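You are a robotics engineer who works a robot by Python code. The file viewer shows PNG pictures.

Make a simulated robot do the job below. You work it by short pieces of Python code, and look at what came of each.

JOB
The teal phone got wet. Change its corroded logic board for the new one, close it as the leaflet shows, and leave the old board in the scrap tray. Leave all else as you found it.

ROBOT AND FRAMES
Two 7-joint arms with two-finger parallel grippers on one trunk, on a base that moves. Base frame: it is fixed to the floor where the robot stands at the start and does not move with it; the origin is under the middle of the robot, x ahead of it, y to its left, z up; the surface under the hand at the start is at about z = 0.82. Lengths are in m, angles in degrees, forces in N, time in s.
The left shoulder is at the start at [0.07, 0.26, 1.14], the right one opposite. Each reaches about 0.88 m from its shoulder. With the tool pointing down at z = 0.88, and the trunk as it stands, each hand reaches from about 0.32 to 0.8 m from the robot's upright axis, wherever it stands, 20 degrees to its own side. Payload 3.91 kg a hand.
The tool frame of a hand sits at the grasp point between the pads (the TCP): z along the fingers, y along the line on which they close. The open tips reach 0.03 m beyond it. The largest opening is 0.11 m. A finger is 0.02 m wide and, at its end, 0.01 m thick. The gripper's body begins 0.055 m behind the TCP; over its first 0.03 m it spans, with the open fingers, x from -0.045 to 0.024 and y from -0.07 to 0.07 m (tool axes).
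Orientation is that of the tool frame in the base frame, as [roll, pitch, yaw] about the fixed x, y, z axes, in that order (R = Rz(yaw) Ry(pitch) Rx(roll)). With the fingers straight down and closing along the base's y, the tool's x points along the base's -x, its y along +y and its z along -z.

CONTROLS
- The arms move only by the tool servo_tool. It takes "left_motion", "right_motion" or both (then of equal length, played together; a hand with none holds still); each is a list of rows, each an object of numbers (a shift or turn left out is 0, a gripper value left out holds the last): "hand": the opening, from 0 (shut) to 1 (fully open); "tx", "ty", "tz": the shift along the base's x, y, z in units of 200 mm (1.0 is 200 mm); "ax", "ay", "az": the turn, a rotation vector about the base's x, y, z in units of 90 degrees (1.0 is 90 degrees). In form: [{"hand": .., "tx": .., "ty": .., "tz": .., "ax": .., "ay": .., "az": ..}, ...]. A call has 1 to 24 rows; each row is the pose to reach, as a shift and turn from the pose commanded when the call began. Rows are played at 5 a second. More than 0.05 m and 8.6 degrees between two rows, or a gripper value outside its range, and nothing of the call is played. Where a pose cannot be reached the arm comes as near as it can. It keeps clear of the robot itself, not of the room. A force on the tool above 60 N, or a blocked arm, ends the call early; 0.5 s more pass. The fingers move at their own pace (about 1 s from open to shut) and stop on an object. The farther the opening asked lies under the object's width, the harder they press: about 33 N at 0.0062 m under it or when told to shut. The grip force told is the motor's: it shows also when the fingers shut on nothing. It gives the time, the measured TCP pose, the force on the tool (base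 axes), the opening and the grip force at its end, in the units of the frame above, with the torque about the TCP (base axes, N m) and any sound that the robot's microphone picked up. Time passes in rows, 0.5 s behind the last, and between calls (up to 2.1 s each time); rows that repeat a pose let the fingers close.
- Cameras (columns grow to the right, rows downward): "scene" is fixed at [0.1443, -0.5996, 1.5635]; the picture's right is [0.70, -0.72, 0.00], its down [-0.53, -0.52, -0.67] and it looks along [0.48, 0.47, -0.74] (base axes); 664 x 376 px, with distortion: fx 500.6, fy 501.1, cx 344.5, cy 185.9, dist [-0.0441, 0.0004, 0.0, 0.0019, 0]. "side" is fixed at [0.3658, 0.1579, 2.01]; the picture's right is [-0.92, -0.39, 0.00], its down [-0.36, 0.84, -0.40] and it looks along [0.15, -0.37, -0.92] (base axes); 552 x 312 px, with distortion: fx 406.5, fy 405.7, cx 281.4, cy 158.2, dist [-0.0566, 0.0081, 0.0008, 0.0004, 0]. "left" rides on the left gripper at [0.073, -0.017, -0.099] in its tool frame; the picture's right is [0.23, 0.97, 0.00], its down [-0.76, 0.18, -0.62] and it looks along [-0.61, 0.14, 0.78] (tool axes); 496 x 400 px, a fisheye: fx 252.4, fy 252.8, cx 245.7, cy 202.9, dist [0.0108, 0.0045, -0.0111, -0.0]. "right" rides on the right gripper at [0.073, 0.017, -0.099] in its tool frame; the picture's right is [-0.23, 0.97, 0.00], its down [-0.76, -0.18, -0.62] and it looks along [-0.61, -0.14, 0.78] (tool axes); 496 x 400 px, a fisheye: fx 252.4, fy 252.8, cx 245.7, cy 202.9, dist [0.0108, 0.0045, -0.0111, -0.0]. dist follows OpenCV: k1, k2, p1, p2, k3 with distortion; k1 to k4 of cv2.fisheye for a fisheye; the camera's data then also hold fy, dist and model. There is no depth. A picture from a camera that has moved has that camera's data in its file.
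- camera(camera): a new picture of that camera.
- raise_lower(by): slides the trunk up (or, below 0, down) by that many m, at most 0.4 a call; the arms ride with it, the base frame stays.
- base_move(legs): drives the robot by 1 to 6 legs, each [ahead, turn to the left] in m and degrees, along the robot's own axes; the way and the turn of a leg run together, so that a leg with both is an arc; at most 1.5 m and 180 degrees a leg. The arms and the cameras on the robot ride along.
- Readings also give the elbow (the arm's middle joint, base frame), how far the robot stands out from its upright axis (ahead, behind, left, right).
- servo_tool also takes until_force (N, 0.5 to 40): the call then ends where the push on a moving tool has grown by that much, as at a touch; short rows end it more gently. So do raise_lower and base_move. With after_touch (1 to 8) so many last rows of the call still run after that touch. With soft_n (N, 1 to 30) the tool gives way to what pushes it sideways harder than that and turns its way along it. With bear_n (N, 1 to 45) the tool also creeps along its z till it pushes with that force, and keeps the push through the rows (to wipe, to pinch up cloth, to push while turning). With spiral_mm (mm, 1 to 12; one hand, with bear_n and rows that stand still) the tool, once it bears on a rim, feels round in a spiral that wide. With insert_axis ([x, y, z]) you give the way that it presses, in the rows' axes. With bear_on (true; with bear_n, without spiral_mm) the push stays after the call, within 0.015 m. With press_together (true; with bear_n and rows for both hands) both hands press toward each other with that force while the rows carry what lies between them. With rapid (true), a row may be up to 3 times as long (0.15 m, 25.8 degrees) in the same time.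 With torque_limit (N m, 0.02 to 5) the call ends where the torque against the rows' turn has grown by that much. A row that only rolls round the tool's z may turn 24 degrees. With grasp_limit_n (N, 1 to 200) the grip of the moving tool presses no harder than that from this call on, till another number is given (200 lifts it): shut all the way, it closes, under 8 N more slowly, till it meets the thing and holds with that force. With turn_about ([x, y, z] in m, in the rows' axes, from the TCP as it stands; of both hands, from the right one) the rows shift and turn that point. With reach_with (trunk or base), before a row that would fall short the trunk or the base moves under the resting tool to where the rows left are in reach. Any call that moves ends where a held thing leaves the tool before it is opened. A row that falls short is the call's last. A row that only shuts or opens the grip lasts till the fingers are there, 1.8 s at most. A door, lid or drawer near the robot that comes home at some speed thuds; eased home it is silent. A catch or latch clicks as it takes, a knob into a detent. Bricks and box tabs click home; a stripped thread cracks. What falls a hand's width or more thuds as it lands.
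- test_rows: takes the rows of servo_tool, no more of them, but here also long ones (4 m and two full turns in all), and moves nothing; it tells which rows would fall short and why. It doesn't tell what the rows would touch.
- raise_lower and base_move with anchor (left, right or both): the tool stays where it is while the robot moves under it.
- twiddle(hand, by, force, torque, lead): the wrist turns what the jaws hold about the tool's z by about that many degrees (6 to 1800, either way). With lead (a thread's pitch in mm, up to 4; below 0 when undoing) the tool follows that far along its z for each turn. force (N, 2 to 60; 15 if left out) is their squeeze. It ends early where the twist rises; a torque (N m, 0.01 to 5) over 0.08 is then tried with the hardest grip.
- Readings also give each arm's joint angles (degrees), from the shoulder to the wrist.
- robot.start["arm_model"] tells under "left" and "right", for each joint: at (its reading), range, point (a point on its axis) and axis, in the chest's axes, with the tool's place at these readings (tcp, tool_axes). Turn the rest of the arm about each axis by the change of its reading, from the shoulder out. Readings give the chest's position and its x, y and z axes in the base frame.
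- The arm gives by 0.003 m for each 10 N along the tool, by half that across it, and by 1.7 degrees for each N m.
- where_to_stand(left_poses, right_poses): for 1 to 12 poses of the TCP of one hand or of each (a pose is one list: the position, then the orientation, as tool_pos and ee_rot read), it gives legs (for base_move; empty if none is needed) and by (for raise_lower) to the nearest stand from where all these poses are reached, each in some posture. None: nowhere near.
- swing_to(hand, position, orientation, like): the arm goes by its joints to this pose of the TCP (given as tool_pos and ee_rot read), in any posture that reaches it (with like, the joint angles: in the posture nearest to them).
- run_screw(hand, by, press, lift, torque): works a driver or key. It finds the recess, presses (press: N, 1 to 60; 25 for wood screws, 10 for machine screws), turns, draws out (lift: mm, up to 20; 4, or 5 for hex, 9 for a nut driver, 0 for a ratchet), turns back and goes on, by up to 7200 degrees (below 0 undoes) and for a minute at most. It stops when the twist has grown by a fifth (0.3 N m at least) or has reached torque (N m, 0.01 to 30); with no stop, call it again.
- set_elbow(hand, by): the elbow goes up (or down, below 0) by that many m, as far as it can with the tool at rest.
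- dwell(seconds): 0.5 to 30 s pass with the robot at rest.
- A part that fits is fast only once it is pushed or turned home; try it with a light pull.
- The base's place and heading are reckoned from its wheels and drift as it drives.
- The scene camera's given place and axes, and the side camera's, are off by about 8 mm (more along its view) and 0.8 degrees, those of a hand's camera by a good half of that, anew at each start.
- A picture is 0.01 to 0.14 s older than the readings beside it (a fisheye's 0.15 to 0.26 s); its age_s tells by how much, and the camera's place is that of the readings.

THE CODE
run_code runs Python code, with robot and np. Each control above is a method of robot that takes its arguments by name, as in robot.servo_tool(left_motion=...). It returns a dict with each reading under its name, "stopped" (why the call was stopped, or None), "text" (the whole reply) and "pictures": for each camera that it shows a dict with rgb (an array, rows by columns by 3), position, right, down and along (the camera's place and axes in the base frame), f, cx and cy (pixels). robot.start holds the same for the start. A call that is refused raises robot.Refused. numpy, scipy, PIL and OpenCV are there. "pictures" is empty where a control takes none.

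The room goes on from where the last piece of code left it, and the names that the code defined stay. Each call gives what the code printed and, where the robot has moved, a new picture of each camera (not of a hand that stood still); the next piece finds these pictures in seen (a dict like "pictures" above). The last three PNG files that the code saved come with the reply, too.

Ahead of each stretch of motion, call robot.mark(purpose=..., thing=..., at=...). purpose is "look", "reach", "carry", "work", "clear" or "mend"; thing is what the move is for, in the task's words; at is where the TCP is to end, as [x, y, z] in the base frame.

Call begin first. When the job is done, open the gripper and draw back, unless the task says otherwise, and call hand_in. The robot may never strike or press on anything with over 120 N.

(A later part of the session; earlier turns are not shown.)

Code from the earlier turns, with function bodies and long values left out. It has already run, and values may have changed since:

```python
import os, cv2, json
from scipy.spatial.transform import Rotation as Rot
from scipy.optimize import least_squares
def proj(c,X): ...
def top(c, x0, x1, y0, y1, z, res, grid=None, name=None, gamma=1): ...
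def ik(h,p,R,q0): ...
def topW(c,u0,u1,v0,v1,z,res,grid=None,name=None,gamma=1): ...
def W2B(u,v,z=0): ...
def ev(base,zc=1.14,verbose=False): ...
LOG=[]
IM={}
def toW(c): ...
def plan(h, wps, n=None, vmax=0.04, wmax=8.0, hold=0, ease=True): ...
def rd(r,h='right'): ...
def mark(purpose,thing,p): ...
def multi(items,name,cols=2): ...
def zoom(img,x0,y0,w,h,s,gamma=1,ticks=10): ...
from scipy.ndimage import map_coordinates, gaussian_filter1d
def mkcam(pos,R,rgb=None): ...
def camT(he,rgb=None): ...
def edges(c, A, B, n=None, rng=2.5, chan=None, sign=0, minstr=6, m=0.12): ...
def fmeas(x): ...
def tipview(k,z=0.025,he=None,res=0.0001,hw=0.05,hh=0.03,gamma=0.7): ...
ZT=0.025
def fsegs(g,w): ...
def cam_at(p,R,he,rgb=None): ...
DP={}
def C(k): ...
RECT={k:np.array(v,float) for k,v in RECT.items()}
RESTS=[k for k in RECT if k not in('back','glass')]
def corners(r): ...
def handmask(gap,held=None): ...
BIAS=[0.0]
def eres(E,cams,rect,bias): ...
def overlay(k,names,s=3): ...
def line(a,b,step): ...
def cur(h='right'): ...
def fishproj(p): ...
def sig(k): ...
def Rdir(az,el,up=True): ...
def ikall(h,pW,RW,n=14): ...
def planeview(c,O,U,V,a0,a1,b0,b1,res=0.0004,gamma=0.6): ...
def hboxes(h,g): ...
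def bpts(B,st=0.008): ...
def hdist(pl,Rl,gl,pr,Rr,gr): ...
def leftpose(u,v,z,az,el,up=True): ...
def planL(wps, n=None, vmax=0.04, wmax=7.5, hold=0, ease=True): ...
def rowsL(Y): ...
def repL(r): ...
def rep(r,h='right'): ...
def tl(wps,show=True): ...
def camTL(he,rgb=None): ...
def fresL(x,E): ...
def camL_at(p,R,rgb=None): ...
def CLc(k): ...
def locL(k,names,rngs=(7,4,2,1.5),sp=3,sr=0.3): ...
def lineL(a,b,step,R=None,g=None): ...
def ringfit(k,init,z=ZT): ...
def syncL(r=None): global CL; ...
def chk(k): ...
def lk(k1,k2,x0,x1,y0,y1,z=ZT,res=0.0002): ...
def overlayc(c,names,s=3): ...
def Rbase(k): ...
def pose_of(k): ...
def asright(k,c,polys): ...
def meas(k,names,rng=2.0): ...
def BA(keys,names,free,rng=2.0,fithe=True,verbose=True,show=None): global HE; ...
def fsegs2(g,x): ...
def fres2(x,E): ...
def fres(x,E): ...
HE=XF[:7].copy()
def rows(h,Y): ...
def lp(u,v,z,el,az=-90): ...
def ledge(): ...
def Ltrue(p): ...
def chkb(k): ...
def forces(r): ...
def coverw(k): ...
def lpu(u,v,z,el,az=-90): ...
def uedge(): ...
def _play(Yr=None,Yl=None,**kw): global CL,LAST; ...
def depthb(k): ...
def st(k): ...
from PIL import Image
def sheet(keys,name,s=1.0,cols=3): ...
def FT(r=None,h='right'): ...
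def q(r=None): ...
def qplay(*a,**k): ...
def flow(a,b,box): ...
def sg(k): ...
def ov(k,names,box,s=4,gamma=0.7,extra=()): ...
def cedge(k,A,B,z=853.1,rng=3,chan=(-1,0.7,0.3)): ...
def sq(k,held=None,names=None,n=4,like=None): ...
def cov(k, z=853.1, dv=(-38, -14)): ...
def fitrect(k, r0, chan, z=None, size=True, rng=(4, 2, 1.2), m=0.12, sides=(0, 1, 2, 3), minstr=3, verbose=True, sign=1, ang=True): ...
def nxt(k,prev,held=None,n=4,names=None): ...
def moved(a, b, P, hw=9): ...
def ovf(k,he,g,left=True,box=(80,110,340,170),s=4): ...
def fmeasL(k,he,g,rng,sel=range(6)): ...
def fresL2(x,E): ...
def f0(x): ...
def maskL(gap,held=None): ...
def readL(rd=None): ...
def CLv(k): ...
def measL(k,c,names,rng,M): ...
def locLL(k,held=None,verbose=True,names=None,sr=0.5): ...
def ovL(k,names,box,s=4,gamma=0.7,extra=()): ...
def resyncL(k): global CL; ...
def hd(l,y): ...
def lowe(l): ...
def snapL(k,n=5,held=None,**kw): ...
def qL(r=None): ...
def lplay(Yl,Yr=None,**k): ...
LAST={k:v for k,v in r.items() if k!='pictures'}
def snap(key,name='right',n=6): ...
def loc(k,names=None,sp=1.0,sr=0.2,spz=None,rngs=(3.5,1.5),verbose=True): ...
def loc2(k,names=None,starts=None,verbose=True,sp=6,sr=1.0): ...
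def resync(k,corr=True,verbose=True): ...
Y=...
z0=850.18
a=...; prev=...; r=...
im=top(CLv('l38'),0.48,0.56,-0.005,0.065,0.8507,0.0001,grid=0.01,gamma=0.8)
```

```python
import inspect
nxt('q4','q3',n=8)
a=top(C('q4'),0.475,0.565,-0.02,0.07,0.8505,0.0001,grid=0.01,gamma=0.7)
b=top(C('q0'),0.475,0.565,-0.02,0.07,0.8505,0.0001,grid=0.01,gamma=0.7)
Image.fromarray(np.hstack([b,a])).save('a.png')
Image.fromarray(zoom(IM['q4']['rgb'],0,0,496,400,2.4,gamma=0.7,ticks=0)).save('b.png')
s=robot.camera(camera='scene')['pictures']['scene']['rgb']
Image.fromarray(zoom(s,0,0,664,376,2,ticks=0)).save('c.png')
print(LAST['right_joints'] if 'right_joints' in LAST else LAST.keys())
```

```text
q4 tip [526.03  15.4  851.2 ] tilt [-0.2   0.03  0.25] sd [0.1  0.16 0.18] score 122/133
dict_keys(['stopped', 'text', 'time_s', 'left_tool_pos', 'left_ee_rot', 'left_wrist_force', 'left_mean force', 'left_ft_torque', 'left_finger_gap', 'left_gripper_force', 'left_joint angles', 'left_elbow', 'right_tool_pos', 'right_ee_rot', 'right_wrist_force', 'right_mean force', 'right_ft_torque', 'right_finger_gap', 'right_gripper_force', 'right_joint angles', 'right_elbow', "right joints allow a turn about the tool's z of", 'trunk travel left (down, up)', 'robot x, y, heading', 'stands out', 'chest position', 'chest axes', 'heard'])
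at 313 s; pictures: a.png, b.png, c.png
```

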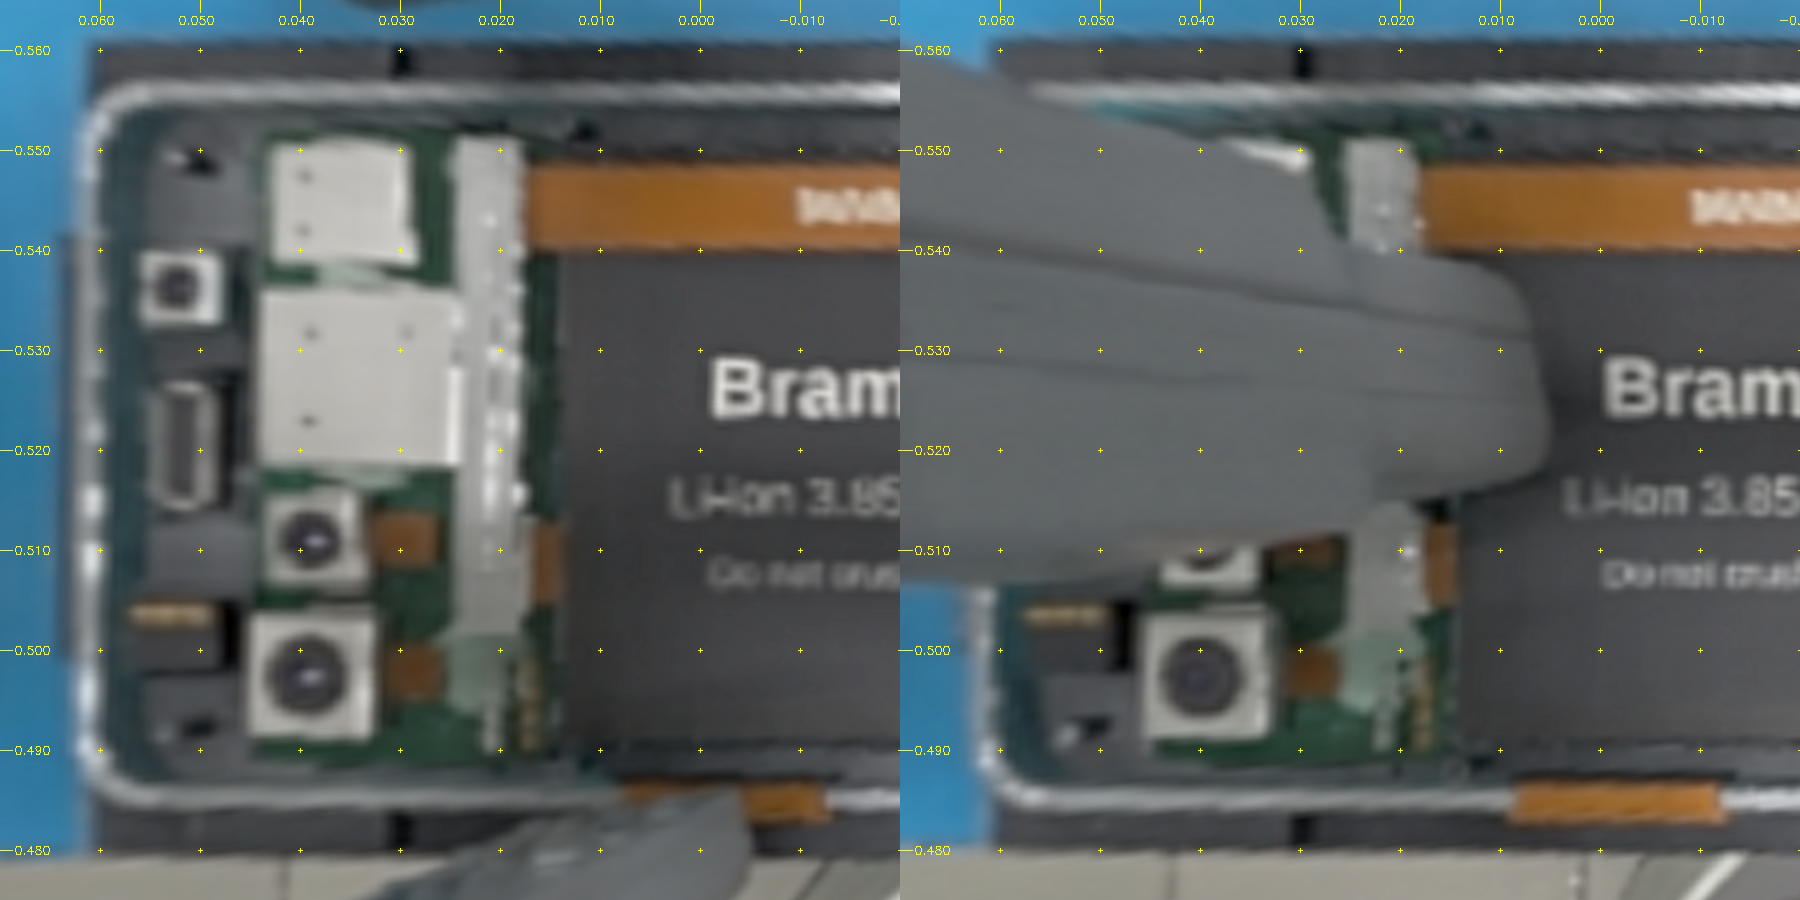

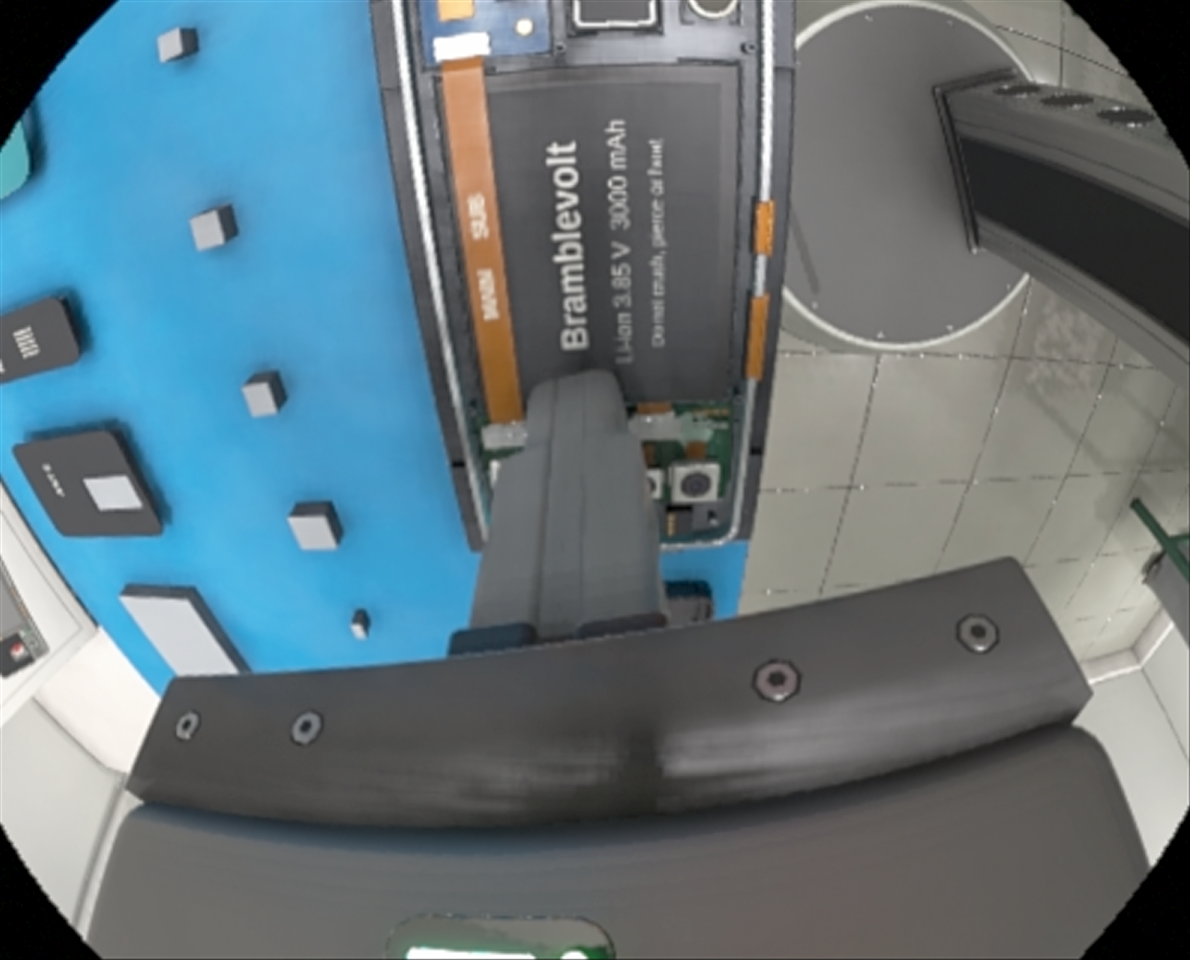

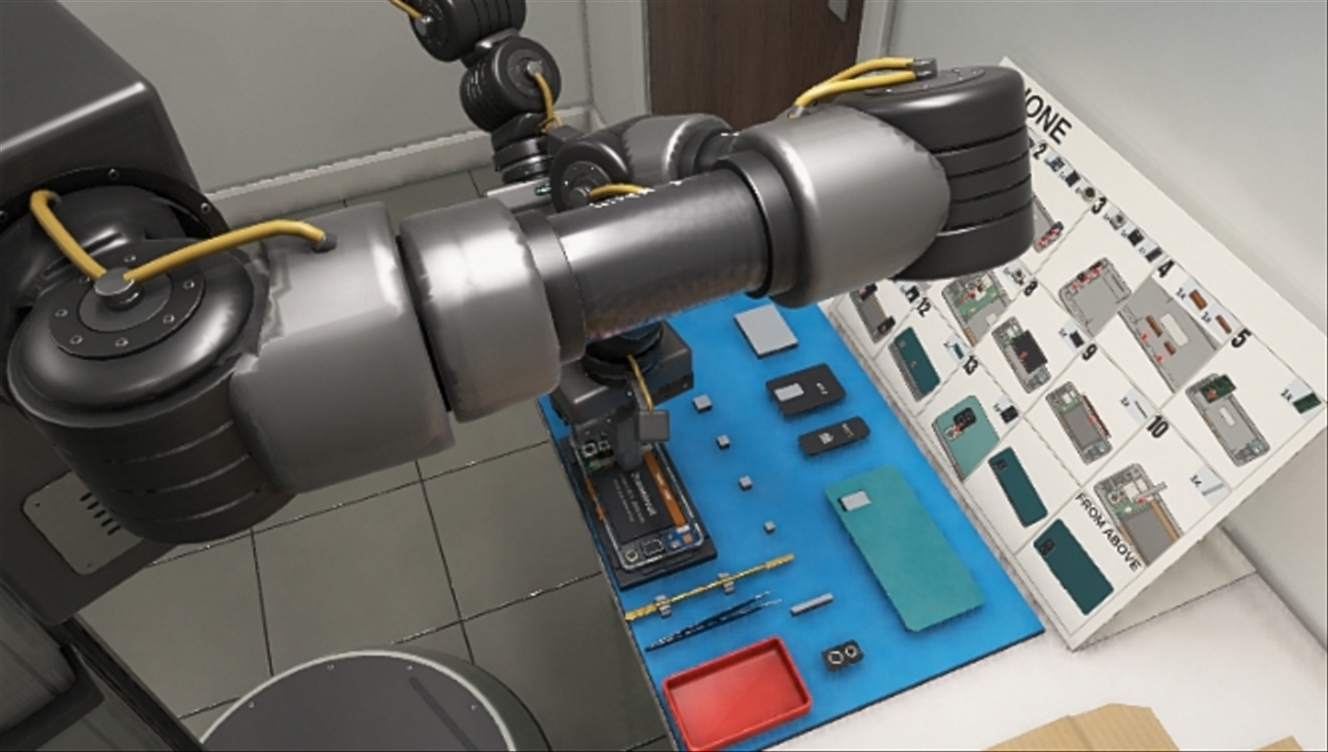

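```python
resync('q4')
mark('reach','connector bracket',[0.528,0.0218,0.875])
Y=plan('right',[(0.526,0.016,0.881,103,0.003),(0.528,0.0218,0.8825,172,0.012),(0.528,0.0218,0.880,180,0.012)],hold=1)
print(len(Y))
r=qplay(Y,grasp_limit_n=200)
nxt('r0','q4',n=6)
print(r['right_joint angles'],r['chest position'])
a=top(C('r0'),0.475,0.565,-0.02,0.07,0.8505,0.0001,grid=0.01,gamma=0.7)
Image.fromarray(a).save('a.png')
```

```text
resync [0.44 1.78 0.9 ] corr [ 0.2  -0.03]
14
t316.0 cmd [528.   21.8 880. ] read [526.8  20.7 878.3] F [-0.3  0.1 -1. ] T [-0.    0.01  0.03] gap 11.9 G 0.1 FL [-0.5  0.4  0.1] 
   r0 tip [527.13  21.02 854.67] tilt [-0.18 -0.04  0.22] sd [0.52 0.1  1.24] score 76/79
[91.2, 23.5, -120.0, 127.4, -65.3, -16.8, 32.4] [0.121, -0.0009, 1.2539]
at 316 s; pictures: scene, right, side, a.png
```

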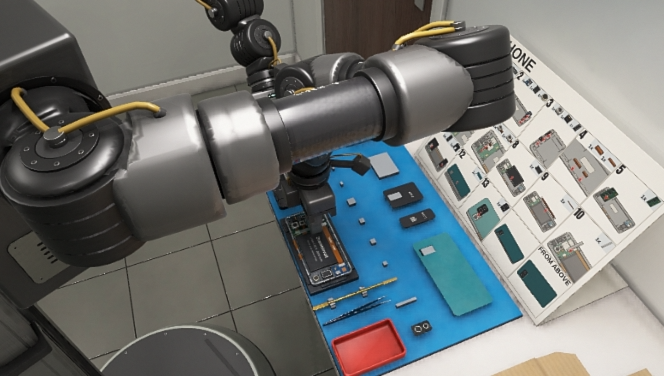

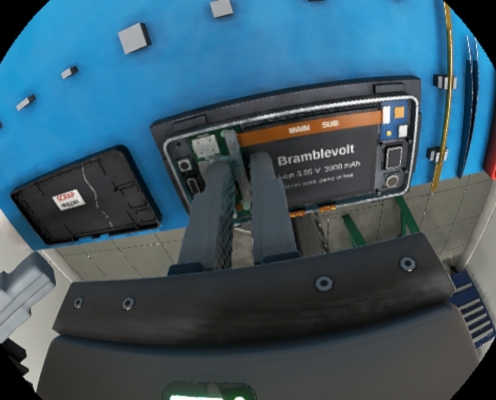

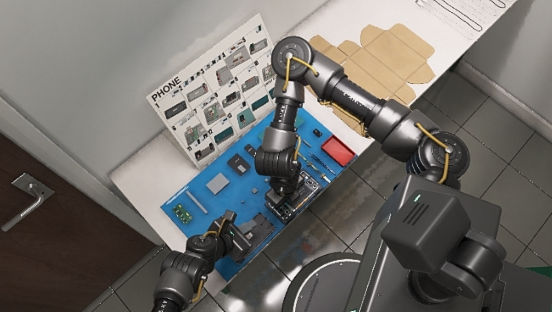

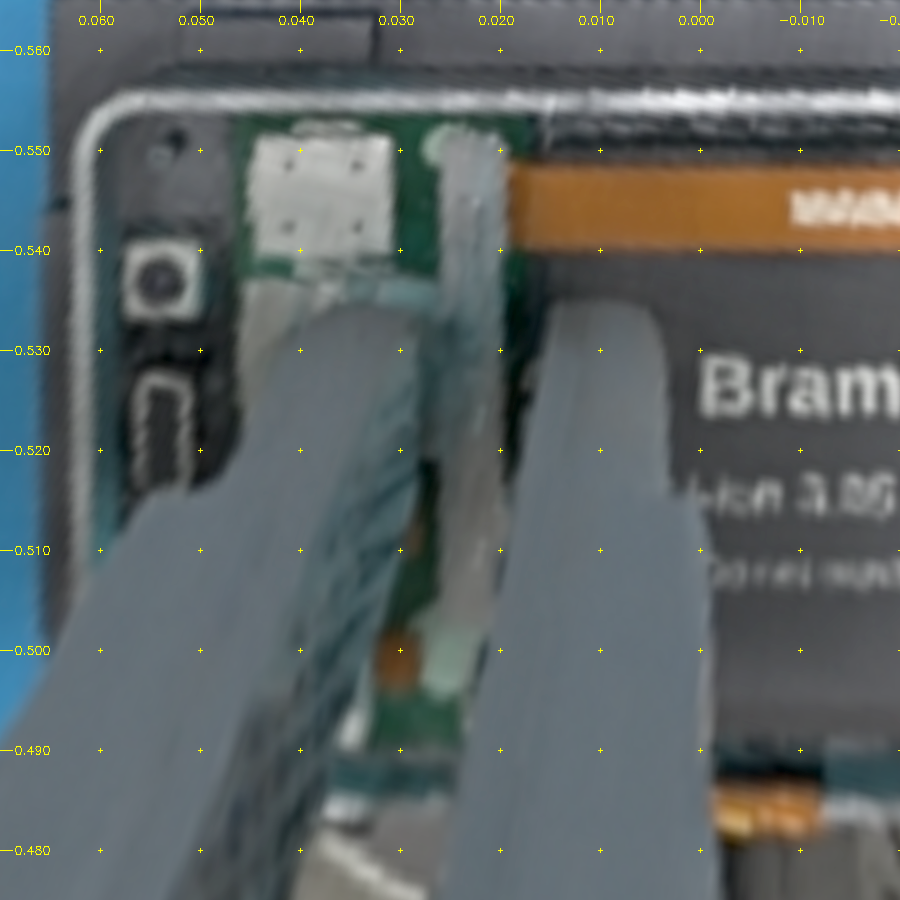

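```python
c0=cur()
Y=np.vstack([line(c0,c0+[0.0012,0.0016,-0.0015,0,0],0.001),line(c0+[0.0012,0.0016,-0.0015,0,0],c0+[0.0012,0.0016,-0.007,0,0],0.0004)])
r=qplay(Y,until_force=1.5)
nxt('r1','r0',n=6)
a=top(C('r1'),0.475,0.565,-0.02,0.07,0.8505,0.0001,grid=0.01,gamma=0.7)
Image.fromarray(a).save('a.png')
```

```text
t319.3 cmd [529.2  23.4 873. ] read [528.3  22.3 875.6] F [-1.1 -0.7  0.1] T [-0.01 -0.   -0.05] gap 12.0 G 0.5 FL [ 0.3 -0.1  0.6] stopped in row 14 (right hand): the force on the tool changed by as much as was asked; the commanded pose now lies on the row's line, as far along as the tool got
   > stopped in row 14 (right hand): the force on the tool changed by as much as was asked; the commanded pose now lies on the row's line, as far along as the tool got
   r1 tip [528.19  22.78 850.32] tilt [-0.22 -0.26  0.21] sd [0.47 0.1  1.22] score 80/84
at 319 s; pictures: scene, right, side, a.png
```

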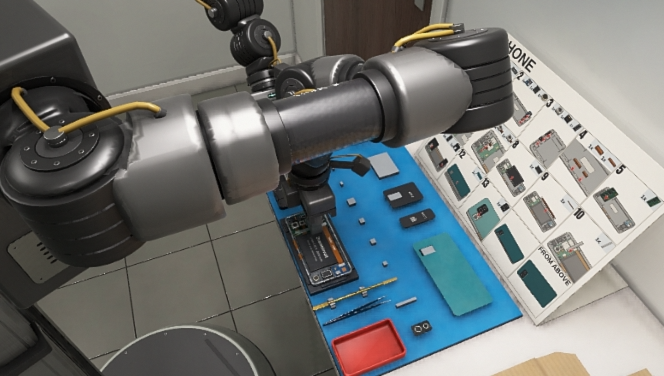

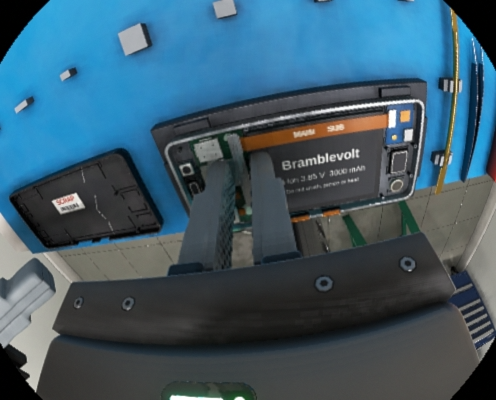

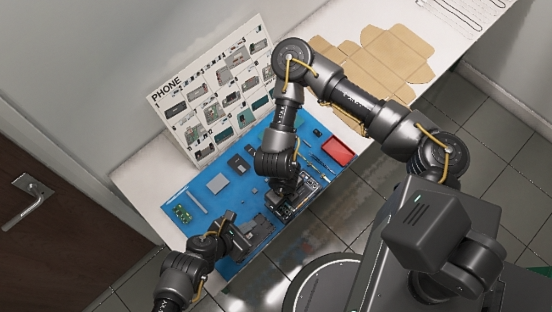

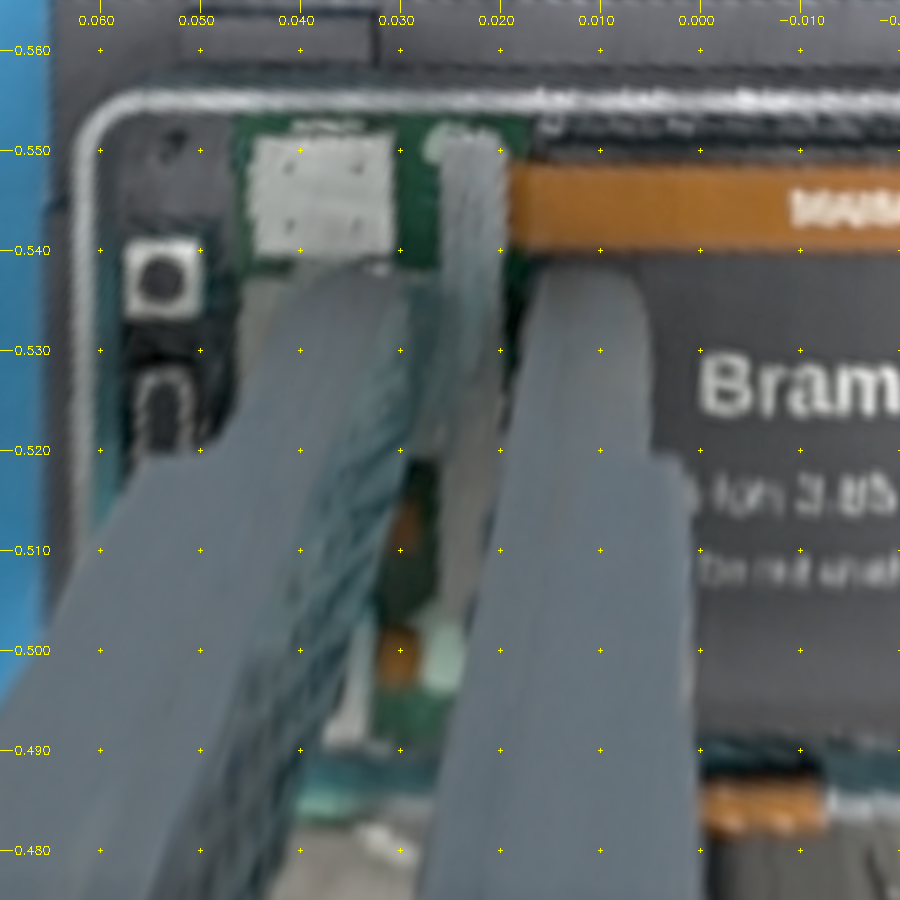

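```python
resync('r1',corr=False)
c0=cur()
Y=np.array([c0+[0,0,0,0,0]]*5); Y[:,4]=[0.0085,0.0052,0.0052,0.0052,0.0052]
r=qplay(Y)
nxt('r2','r1',n=6)
a=top(C('r2'),0.475,0.565,-0.02,0.07,0.8505,0.0001,grid=0.01,gamma=0.7)
Image.fromarray(a).save('a.png')
```

```text
resync [-1.12 -0.52  2.32] corr [ 0. -0.]
t320.5 cmd [528.1  22.9 875.3] read [528.4  22.3 875.6] F [-0.4 -0.5  0.8] T [-0.03  0.02  0.01] gap 5.7 G 0.2 FL [ 0.1 -0.1  0.1] 
   r2 tip [528.36  22.75 849.99] tilt [-0.16 -0.34  0.21] sd [0.47 0.1  1.25] score 79/85
at 321 s; pictures: scene, right, side, a.png
```

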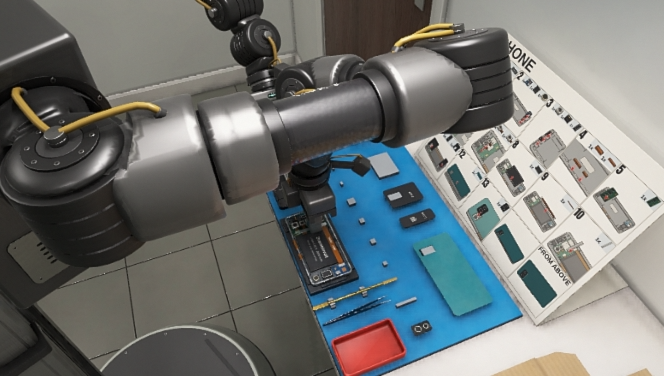

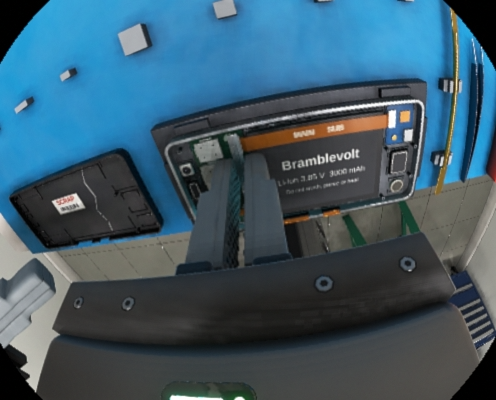

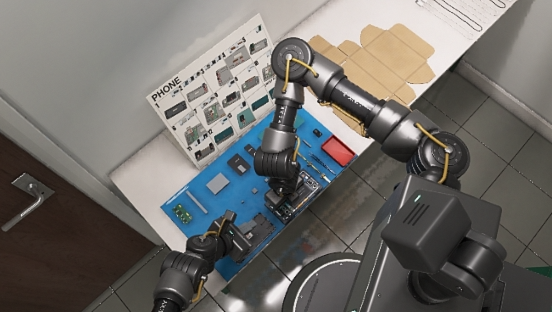

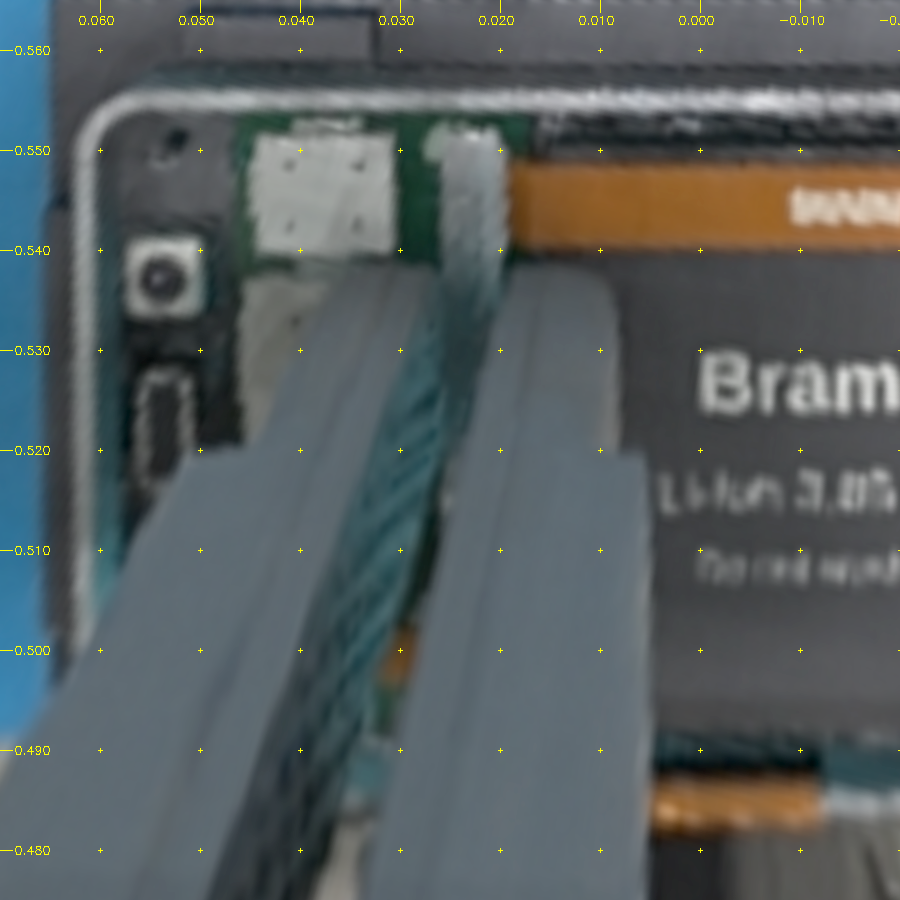

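```python
c0=cur()
Y=np.array([c0]*4); Y[:,4]=0.0040
r=qplay(Y)
nxt('r3','r2',n=6)
a=top(C('r3'),0.475,0.565,-0.02,0.07,0.8505,0.0001,grid=0.01,gamma=0.7)
Image.fromarray(a).save('a.png')
```

```text
t321.5 cmd [528.1  22.9 875.3] read [528.4  22.2 874.4] F [0.3 0.1 0.2] T [-0.01 -0.    0.  ] gap 3.4 G 0.2 FL [-0.1  0.3 -0.1] 
   r3 tip [528.27  22.12 850.01] tilt [-0.15 -0.36  0.22] sd [0.47 0.1  1.24] score 79/84
at 322 s; pictures: scene, side, a.png
```

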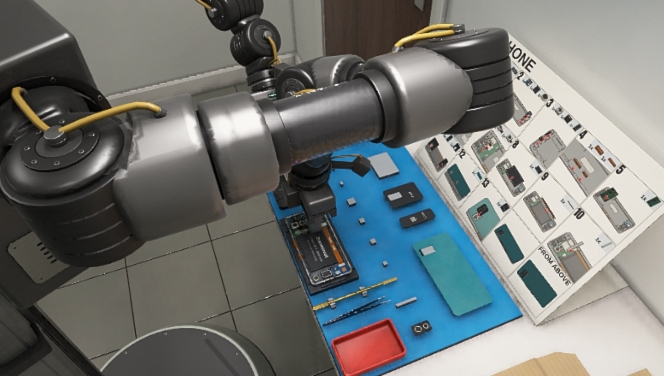

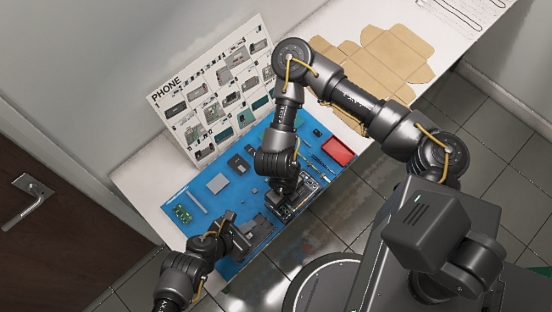

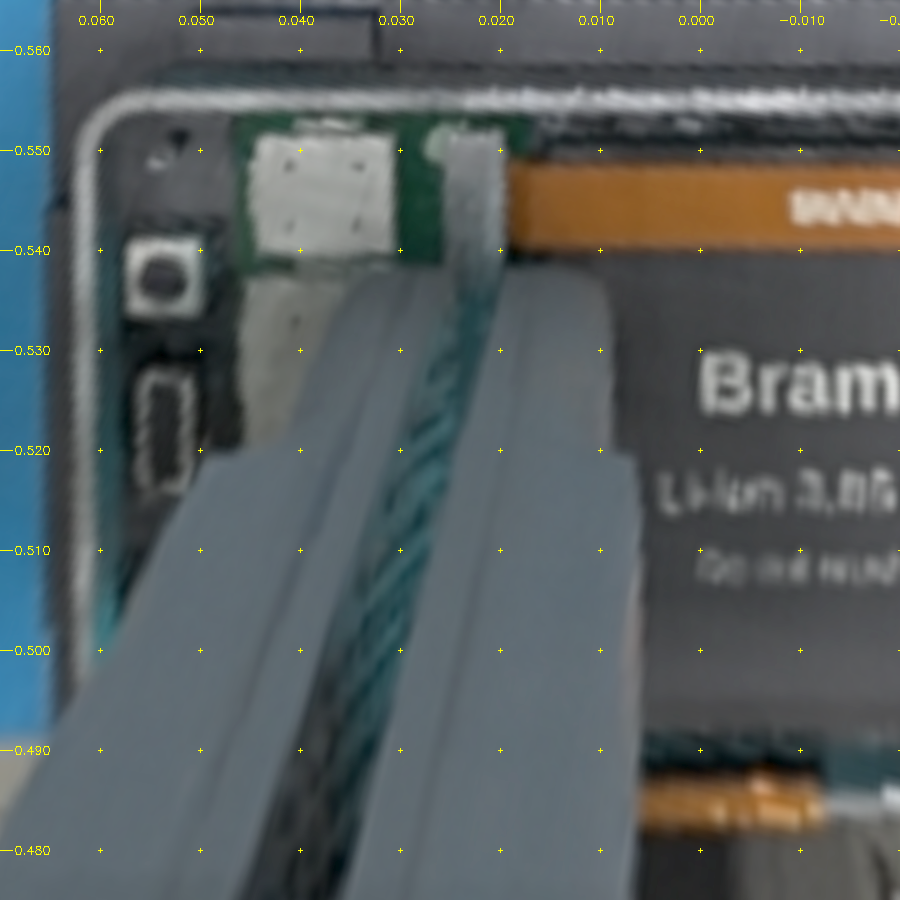

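```python
for c_,l_,L_ in LOG[-10:]:
    F,T=FT(L_); print(L_['time_s'],(c_[:3]*1000).round(1),c_[3],'F',F.round(1),'T',T.round(2),L_.get('heard'),L_['stopped'])
ks=[k for k in IM if k[0] in 'opqr' and k in DP][-30:]
for k in ks:
    p,R=pose_of(k); print(k,IM[k]['read']['time_s'],((p+R@[0,0,ZT])*1000).round(2),round(IM[k]['cmd'][1]),(C(k)['position']*1000).round(0) if 'position' in C(k) else '')
ims=[top(C(k),0.483,0.560,0.005,0.062,0.8505,0.000125,grid=0.01,gamma=0.7) for k in ['p7','q0','q1','q2','q4','r0']]
Image.fromarray(np.vstack([np.hstack(ims[:3]),np.hstack(ims[3:])])).save('a.png')
```

```text
305.6 [712.1 -18.3 866.1] 90.0 F [-0.2 -0.4  0. ] T [-0.   -0.02  0.02] None None
306.3 [708.1 -15.3 885.1] 90.0 F [-0.2 -0.1  0.4] T [0.01 0.02 0.  ] None None
308.2 [522.   8. 884.] 100.0 F [-0.7  0.   0.2] T [-0.02  0.01  0.01] None None
310.1 [525.6   6.5 877.5] 100.0 F [-0.   0.2 -0.4] T [-0.03 -0.01 -0.05] None None
312.0 [525.6  12.5 874.9] 100.0 F [ 0.3 -3.9  1.3] T [-0.1  -0.04 -0.07] None None
312.9 [525.6  13.7 875.3] 100.0 F [-0.2 -0.3  0.1] T [-0.03  0.02 -0.02] pop None
316.0 [528.   21.8 880. ] 180.0 F [-0.3  0.1 -1. ] T [-0.    0.01  0.03] None None
319.3 [529.2  23.4 873. ] 180.0 F [-1.1 -0.7  0.1] T [-0.01 -0.   -0.05] None stopped in row 14 (right hand): the force on the tool changed by as much as was asked; the commanded pose now lies on the row's line, as far along as the tool got
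320.5 [528.1  22.9 875.3] 180.0 F [-0.4 -0.5  0.8] T [-0.03  0.02  0.01] None None
321.5 [528.1  22.9 875.3] 180.0 F [0.3 0.1 0.2] T [-0.01 -0.    0.  ] None None
o12 242.0 [521.17   3.98 855.17] 100 [514. -70. 979.]
o13 244.7 [520.95   4.45 857.4 ] 100 [514. -69. 982.]
p0 258.4 [521.38 -50.33 854.98] 100 [ 514. -125.  979.]
p1 259.5 [520.11 -52.04 851.  ] 100 [ 515. -126.  975.]
p2 261.4 [520.21 -61.19 851.75] 100 [ 515. -135.  976.]
p3 262.4 [520.01 -61.09 886.51] 100 [ 515. -135. 1011.]
p4 263.6 [519.71 -51.94 853.34] 100 [ 513. -126.  977.]
p5 265.9 [519.88 -54.22 850.37] 100 [ 513. -130.  973.]
p6 266.8 [519.94 -55.19 851.92] 100 [ 513. -131.  975.]
p7 270.5 [519.79 -71.91 854.22] 180 [592. -92. 978.]
p8 273.7 [520.76 -64.84 851.49] 180 [593. -84. 975.]
p9 277.0 [518.97 -51.14 853.48] 100 [ 513. -124.  978.]
p10 279.7 [520.13 -55.54 852.78] 100 [ 514. -132.  976.]
p11 281.7 [521.06 -76.98 853.02] 90 [ 502. -150.  977.]
p12 283.6 [520.29 -57.21 851.73] 90 [ 502. -129.  976.]
p13 286.5 [519.64 -55.17 851.99] 100 [ 513. -131.  975.]
p14 289.1 [520.46 -77.67 856.93] 90 [ 502. -151.  980.]
p15 291.2 [520.16 -77.39 856.88] 90 [ 502. -151.  980.]
p16 292.7 [520.35 -77.18 857.14] 90 [ 502. -151.  980.]
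p17 294.2 [520.3  -77.05 857.11] 90 [ 502. -151.  980.]
p18 295.3 [520.59 -76.73 852.15] 90 [ 502. -150.  976.]
p19 297.1 [520.67 -76.48 852.29] 90 [ 501. -149.  976.]
p20 299.7 [521.64 -75.66 867.63] 90 [ 503. -149.  991.]
p21 301.9 [710.46 -25.51 848.58] 90 [691. -71. 984.]
p22 304.4 [712.16 -22.96 840.58] 90 [692. -70. 976.]
q0 308.2 [524.01   9.49 858.48] 100 [514. -65. 982.]
q1 310.1 [525.22   4.74 852.33] 100 [519. -69. 976.]
q2 312.0 [525.56  11.41 850.18] 100 [519. -62. 975.]
q3 312.9 [526.03  15.39 851.21] 100 [520. -58. 975.]
q4 312.9 [526.03  15.4  851.2 ] 100 [520. -58. 975.]
at 322 s; pictures: a.png
```

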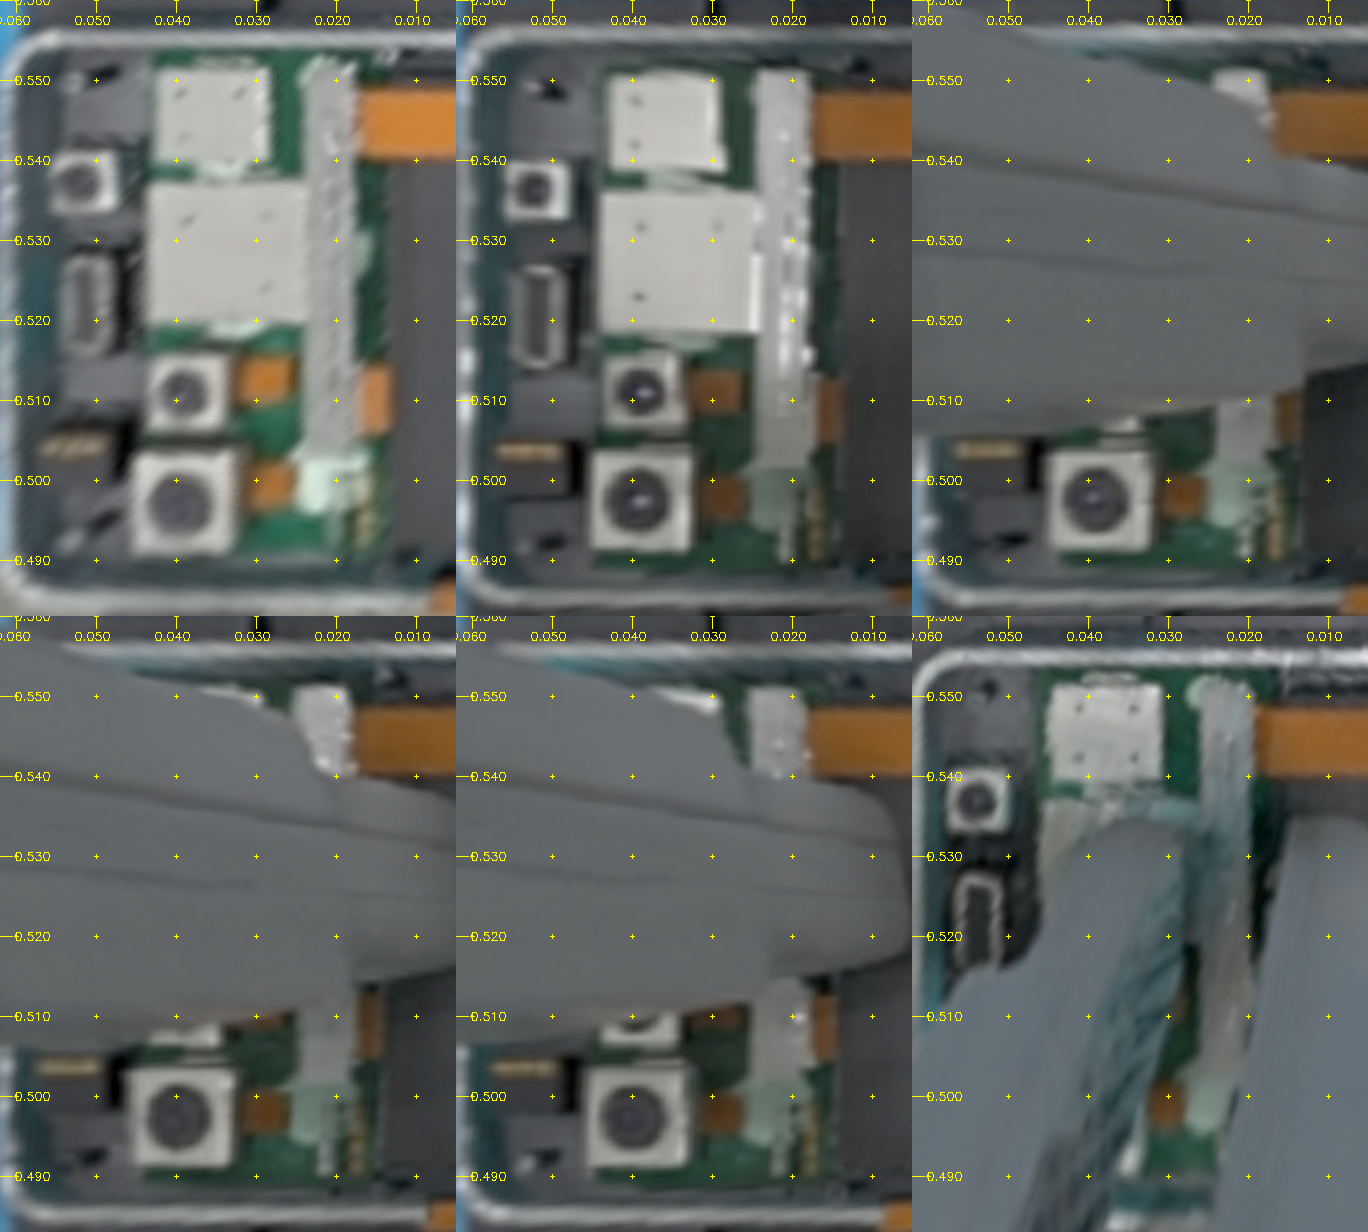

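```python
def gray(k,s=0.7): return cv2.GaussianBlur(IM[k]['rgb'].astype(np.float32).mean(2),(0,0),s)
def samp(G,uv): return map_coordinates(G,[uv[:,1],uv[:,0]],order=1,mode='nearest')
def grid3(u0,u1,v0,v1,z,res=0.3):
    U_,V_=np.meshgrid(np.arange(u0,u1,res),np.arange(v0,v1,res),indexing='ij'); return np.c_[U_.ravel(),V_.ravel(),np.full(U_.size,z)]/1000,U_.shape
def nrm(a): a=a-a.mean(); return a/(a.std()+1e-6)
def palign(ka,kb,patches,sp=2,sr=0.3,rests=True,free=True):
    # pose of kb from textures seen in ka (patches u0,u1,v0,v1,z); free: the phone may have shifted in u,v
    Ga,Gb=gray(ka),gray(kb); ca=C(ka); PP=[grid3(*p_)[0] for p_ in patches]; Ta=[nrm(samp(Ga,proj(ca,P))) for P in PP]
    E=meas(kb,RESTS,1.2) if rests else []; p=IM[kb]['cmd'][0]; Rb=Rbase(kb); d0=DP[kb].copy()
    def f(d):
        c=cam_at(p+d[:3]/1000,Rot.from_rotvec(np.radians(d[3:6])).as_matrix()@Rb,HE)
        o=[(nrm(samp(Gb,proj(c,P+[d[6]/1000,d[7]/1000,0])))-T)*0.5 for P,T in zip(PP,Ta)]
        if E: o.append(np.concatenate(eres(E,{kb:c},RECT,BIAS[0]))/0.3)
        return np.r_[np.concatenate(o),(d[:6]-d0)/np.array([sp]*3+[sr]*3),d[6:]/(1 if free else 0.01)]
    s=least_squares(f,np.r_[d0,0,0],loss='soft_l1',diff_step=None,x_scale=[1,1,1,.3,.3,.3,1,1],jac='3-point')
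    d=s.x; R=Rot.from_rotvec(np.radians(d[3:6])).as_matrix()@Rb; tip=(p+d[:3]/1000+R@[0,0,ZT])*1000
    print(ka,kb,'tip',tip.round(2),'tilt',d[3:6].round(2),'shift',d[6:].round(2),'rms',np.sqrt(np.mean(s.fun[:sum(len(P) for P in PP)]**2)).round(2)*2)
    return d
PT=[(521,531,-48,1,850.0),(503,519,-55,2,850.0),(541,548,-35,-7,850.3)]
for kb in ['r0','r1','r2','r3']:
    for ka in ['q2','q4']: palign(ka,kb,PT)
palign('q2','q4',PT);palign('q2','q1',PT);palign('q2','q0',PT);
```

```text
q2 r0 tip [527.23  20.96 854.7 ] tilt [0.02 0.18 0.26] shift [-0.23  0.17] rms 0.44
q4 r0 tip [527.23  20.98 854.8 ] tilt [-0.02  0.22  0.25] shift [-0.09  0.04] rms 0.44
q2 r1 tip [528.28  22.72 850.61] tilt [-0.05  0.06  0.25] shift [-0.35  0.12] rms 0.42
q4 r1 tip [528.27  22.75 850.67] tilt [-0.08  0.07  0.23] shift [-0.18  0.01] rms 0.42
q2 r2 tip [528.48  22.69 850.46] tilt [0.03 0.13 0.25] shift [-0.19  0.27] rms 0.38
q4 r2 tip [528.47  22.71 850.55] tilt [-0.01  0.16  0.24] shift [-0.04  0.13] rms 0.4
q2 r3 tip [528.39  22.06 850.44] tilt [0.06 0.11 0.26] shift [-0.16  0.24] rms 0.38
q4 r3 tip [528.38  22.08 850.54] tilt [0.01 0.13 0.25] shift [-0.02  0.1 ] rms 0.4
q2 q4 tip [526.06  15.34 851.15] tilt [-0.16  0.03  0.28] shift [-0.19  0.05] rms 0.18
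q2 q1 tip [525.26   4.65 852.43] tilt [-0.03  0.14  0.3 ] shift [-0.01 -0.82] rms 0.26
q2 q0 tip [524.1    9.4  858.11] tilt [ 0.25 -1.99  0.27] shift [-0.11 -0.65] rms 0.32
at 322 s; pictures: none, as the robot has not moved
```

```python
for k in IM:
    if k in DP and not IM[k].get('left') and 'read' in IM[k]:
        try:
            F,T=FT(IM[k]['read']); p,R=pose_of(k); tip=(p+R@[0,0,ZT])*1000
            if F[2]>1.2: print(k,IM[k]['read']['time_s'],tip.round(2),round(IM[k]['cmd'][1]),'F',F.round(1),'gap',round(IM[k]['read']['right_finger_gap']*1000,1),IM[k]['read']['right_gripper_force'])
        except Exception as e: pass
print()
for c_,l_,L_ in LOG:
    if L_.get('heard'): print(L_['time_s'],L_['heard'],(c_[:3]*1000).round(1))
# finger shape from the left camera
snapL('l39')
Image.fromarray(zoom(IM['l39']['rgb'],0,0,496,400,2.4,gamma=0.7,ticks=0)).save('b.png')
Image.fromarray(zoom(IM['r3']['rgb'],170,115,150,120,8,gamma=0.6,ticks=0)).save('a.png')
```

```text
glass_A 36.2 [503.53  38.44 853.33] 90 F [ 1.5 -0.5  6.1] gap 30.3 17.3
g3 20.2 [503.66  38.52 853.27] 90 F [-0.2 -0.7  2.7] gap 34.8 0.0
g8 35.1 [502.81  38.71 853.08] 90 F [-1.6 -1.8  8.4] gap 35.7 0.1
e0 40.1 [503.53  38.78 853.09] 90 F [ 0.6 -0.7  5.1] gap 29.6 32.9
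e1 40.8 [503.5   38.73 853.19] 90 F [ 1.7 -0.3  2.8] gap 29.6 33.1
back_A 55.1 [520.59 -13.63 852.96] 90 F [-0.   0.3  1.8] gap 0.0 25.7
b8 62.8 [520.11 -47.13 851.7 ] 90 F [-2.2 -2.4  3. ] gap 71.6 12.4
b9 63.7 [520.44 -47.   850.27] 90 F [-2.2 -1.9  6.8] gap 71.6 13.0
b20 71.2 [519.98 -44.52 853.44] 90 F [ 0.1 -3.9  5.8] gap 59.8 0.6
b33 106.9 [520.2  -47.43 852.33] 90 F [-0.7 -0.7  2.9] gap 71.3 9.6
b34 107.6 [520.13 -47.35 852.26] 90 F [ 2.9 -1.   6.3] gap 71.3 9.8
b35 108.3 [520.12 -47.34 852.29] 90 F [1.6 0.1 8.3] gap 71.3 9.5
b36 109.0 [520.04 -47.31 852.17] 90 F [ 1.5 -0.1 11.6] gap 71.3 9.2
b37 109.7 [520.06 -47.28 852.12] 90 F [ 1.7 -0.9 14.7] gap 71.3 9.8
b38 111.6 [521.01 -49.88 842.67] 90 F [ 2.8 -1.8 28.7] gap 70.9 18.4
c4 121.6 [520.49 -47.88 851.73] 90 F [ 0.8  0.  10. ] gap 71.7 9.5
h1 136.1 [504.25  39.03 853.1 ] 90 F [-0.  -0.7  1.5] gap 34.7 0.1
h2 137.3 [503.81  39.24 852.99] 90 F [ 0.6 -1.   2.8] gap 30.4 9.5
h5 139.4 [503.68  37.99 853.23] 90 F [-1.2  0.4  1.7] gap 30.4 9.0
h7 141.9 [506.57  37.62 853.28] 90 F [-4.  -1.5  1.5] gap 35.9 1.7
h9 146.3 [503.16  37.75 854.61] 90 F [ 2.3 -1.2 10.7] gap 7.4 2.3
h10 147.2 [503.29  34.63 854.33] 90 F [ 2.   2.7 10.4] gap 7.4 2.6
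h11 148.1 [503.41  33.19 854.09] 90 F [ 2.8  5.4 10. ] gap 7.4 2.2
h12 149.0 [503.07  31.7  853.94] 90 F [2.  7.  9.5] gap 6.8 0.5
i0 150.5 [502.77  17.29 853.07] 90 F [-0.3 -0.   1.4] gap 0.2 0.6
i1 152.2 [502.86  20.11 852.98] 90 F [-0.9 -9.7  4. ] gap 0.2 1.0
i4 156.8 [504.33  44.71 853.3 ] 90 F [ 0.4 -0.   3.3] gap 30.6 6.1
k3 170.2 [561.98 -14.09 852.51] 180 F [ 2.3 -1.2  3.9] gap 0.0 11.6
k6 173.7 [565.49 -14.05 851.7 ] 180 F [11.6  0.1  2.6] gap 0.0 11.6
k7 174.6 [565.38 -13.98 851.68] 180 F [16.4 -0.4  3.5] gap 0.0 10.9
k8 175.5 [565.36 -13.47 851.74] 180 F [18.6 -0.7  4.1] gap 0.0 11.3
k10 177.3 [565.26 -13.54 853.  ] 180 F [18.5  0.4  1.2] gap 0.0 11.0
k11 178.2 [565.36 -13.53 851.8 ] 180 F [19.7  0.3  3.5] gap 0.0 11.6
k12 179.2 [565.31 -13.59 851.83] 180 F [21.9  0.3  4.2] gap 0.0 11.3
k13 180.0 [565.28 -13.5  851.61] 180 F [23.2  0.5  3.8] gap 0.0 11.6
k14 181.0 [565.28 -13.12 851.68] 180 F [25.8 -0.7  6.6] gap 0.0 11.0
k19 186.4 [565.76 -16.9  851.77] 188 F [ 5.4 -3.2  1.6] gap 0.0 12.1
m3 199.6 [520.1  -15.42 851.97] 95 F [-0.2 -0.8  2. ] gap 73.1 11.7
n3 214.4 [514.47 -16.68 851.79] 85 F [0.2 1.8 1.9] gap 76.9 0.1
n4 215.8 [514.38 -17.07 851.67] 85 F [0.3 0.3 1.4] gap 71.3 8.7
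o3 232.7 [520.28   1.46 849.93] 90 F [-0.2  0.2  2.8] gap 0.2 23.1
o5 234.7 [520.43   3.07 850.  ] 90 F [-0.7 -7.1  1.5] gap 0.2 22.8
o6 235.6 [520.53   3.26 850.03] 90 F [ -0.3 -11.2   2.4] gap 0.2 23.2
o7 236.5 [520.61   3.32 850.04] 90 F [  0.3 -15.8   3.1] gap 0.2 23.0
o10 239.8 [521.64   2.99 850.24] 100 F [  2.4 -12.6   2.7] gap 0.2 22.9
p12 283.6 [520.29 -57.21 851.73] 90 F [-0.4 -2.7  4.3] gap 0.2 23.2
q2 312.0 [525.56  11.41 850.18] 100 F [ 0.3 -3.9  1.3] gap 0.0 25.7

153.1 pop [503.6  24.  879. ]
207.7 pop [568.5 -25.  879. ]
240.9 pop [518.8  10.  877.2]
266.8 pop [520.  -60.3 876.3]
273.7 snap [520.  -64.  877.2]
279.7 pop [520.  -59.8 876.6]
283.6 snap [520.5 -56.5 876. ]
286.5 pop [520.  -59.8 876.6]
312.9 pop [525.6  13.7 875.3]
   l39 lower [527.22 149.66 905.46] upper [527.23 136.24 919.19] el 44.33 az 90.19 roll -0.14 d [ 0.29 -0.12  6.87  0.23  0.34  0.29] sd [0.19 0.33 0.49] score 120/211
at 322 s; pictures: b.png, a.png
```

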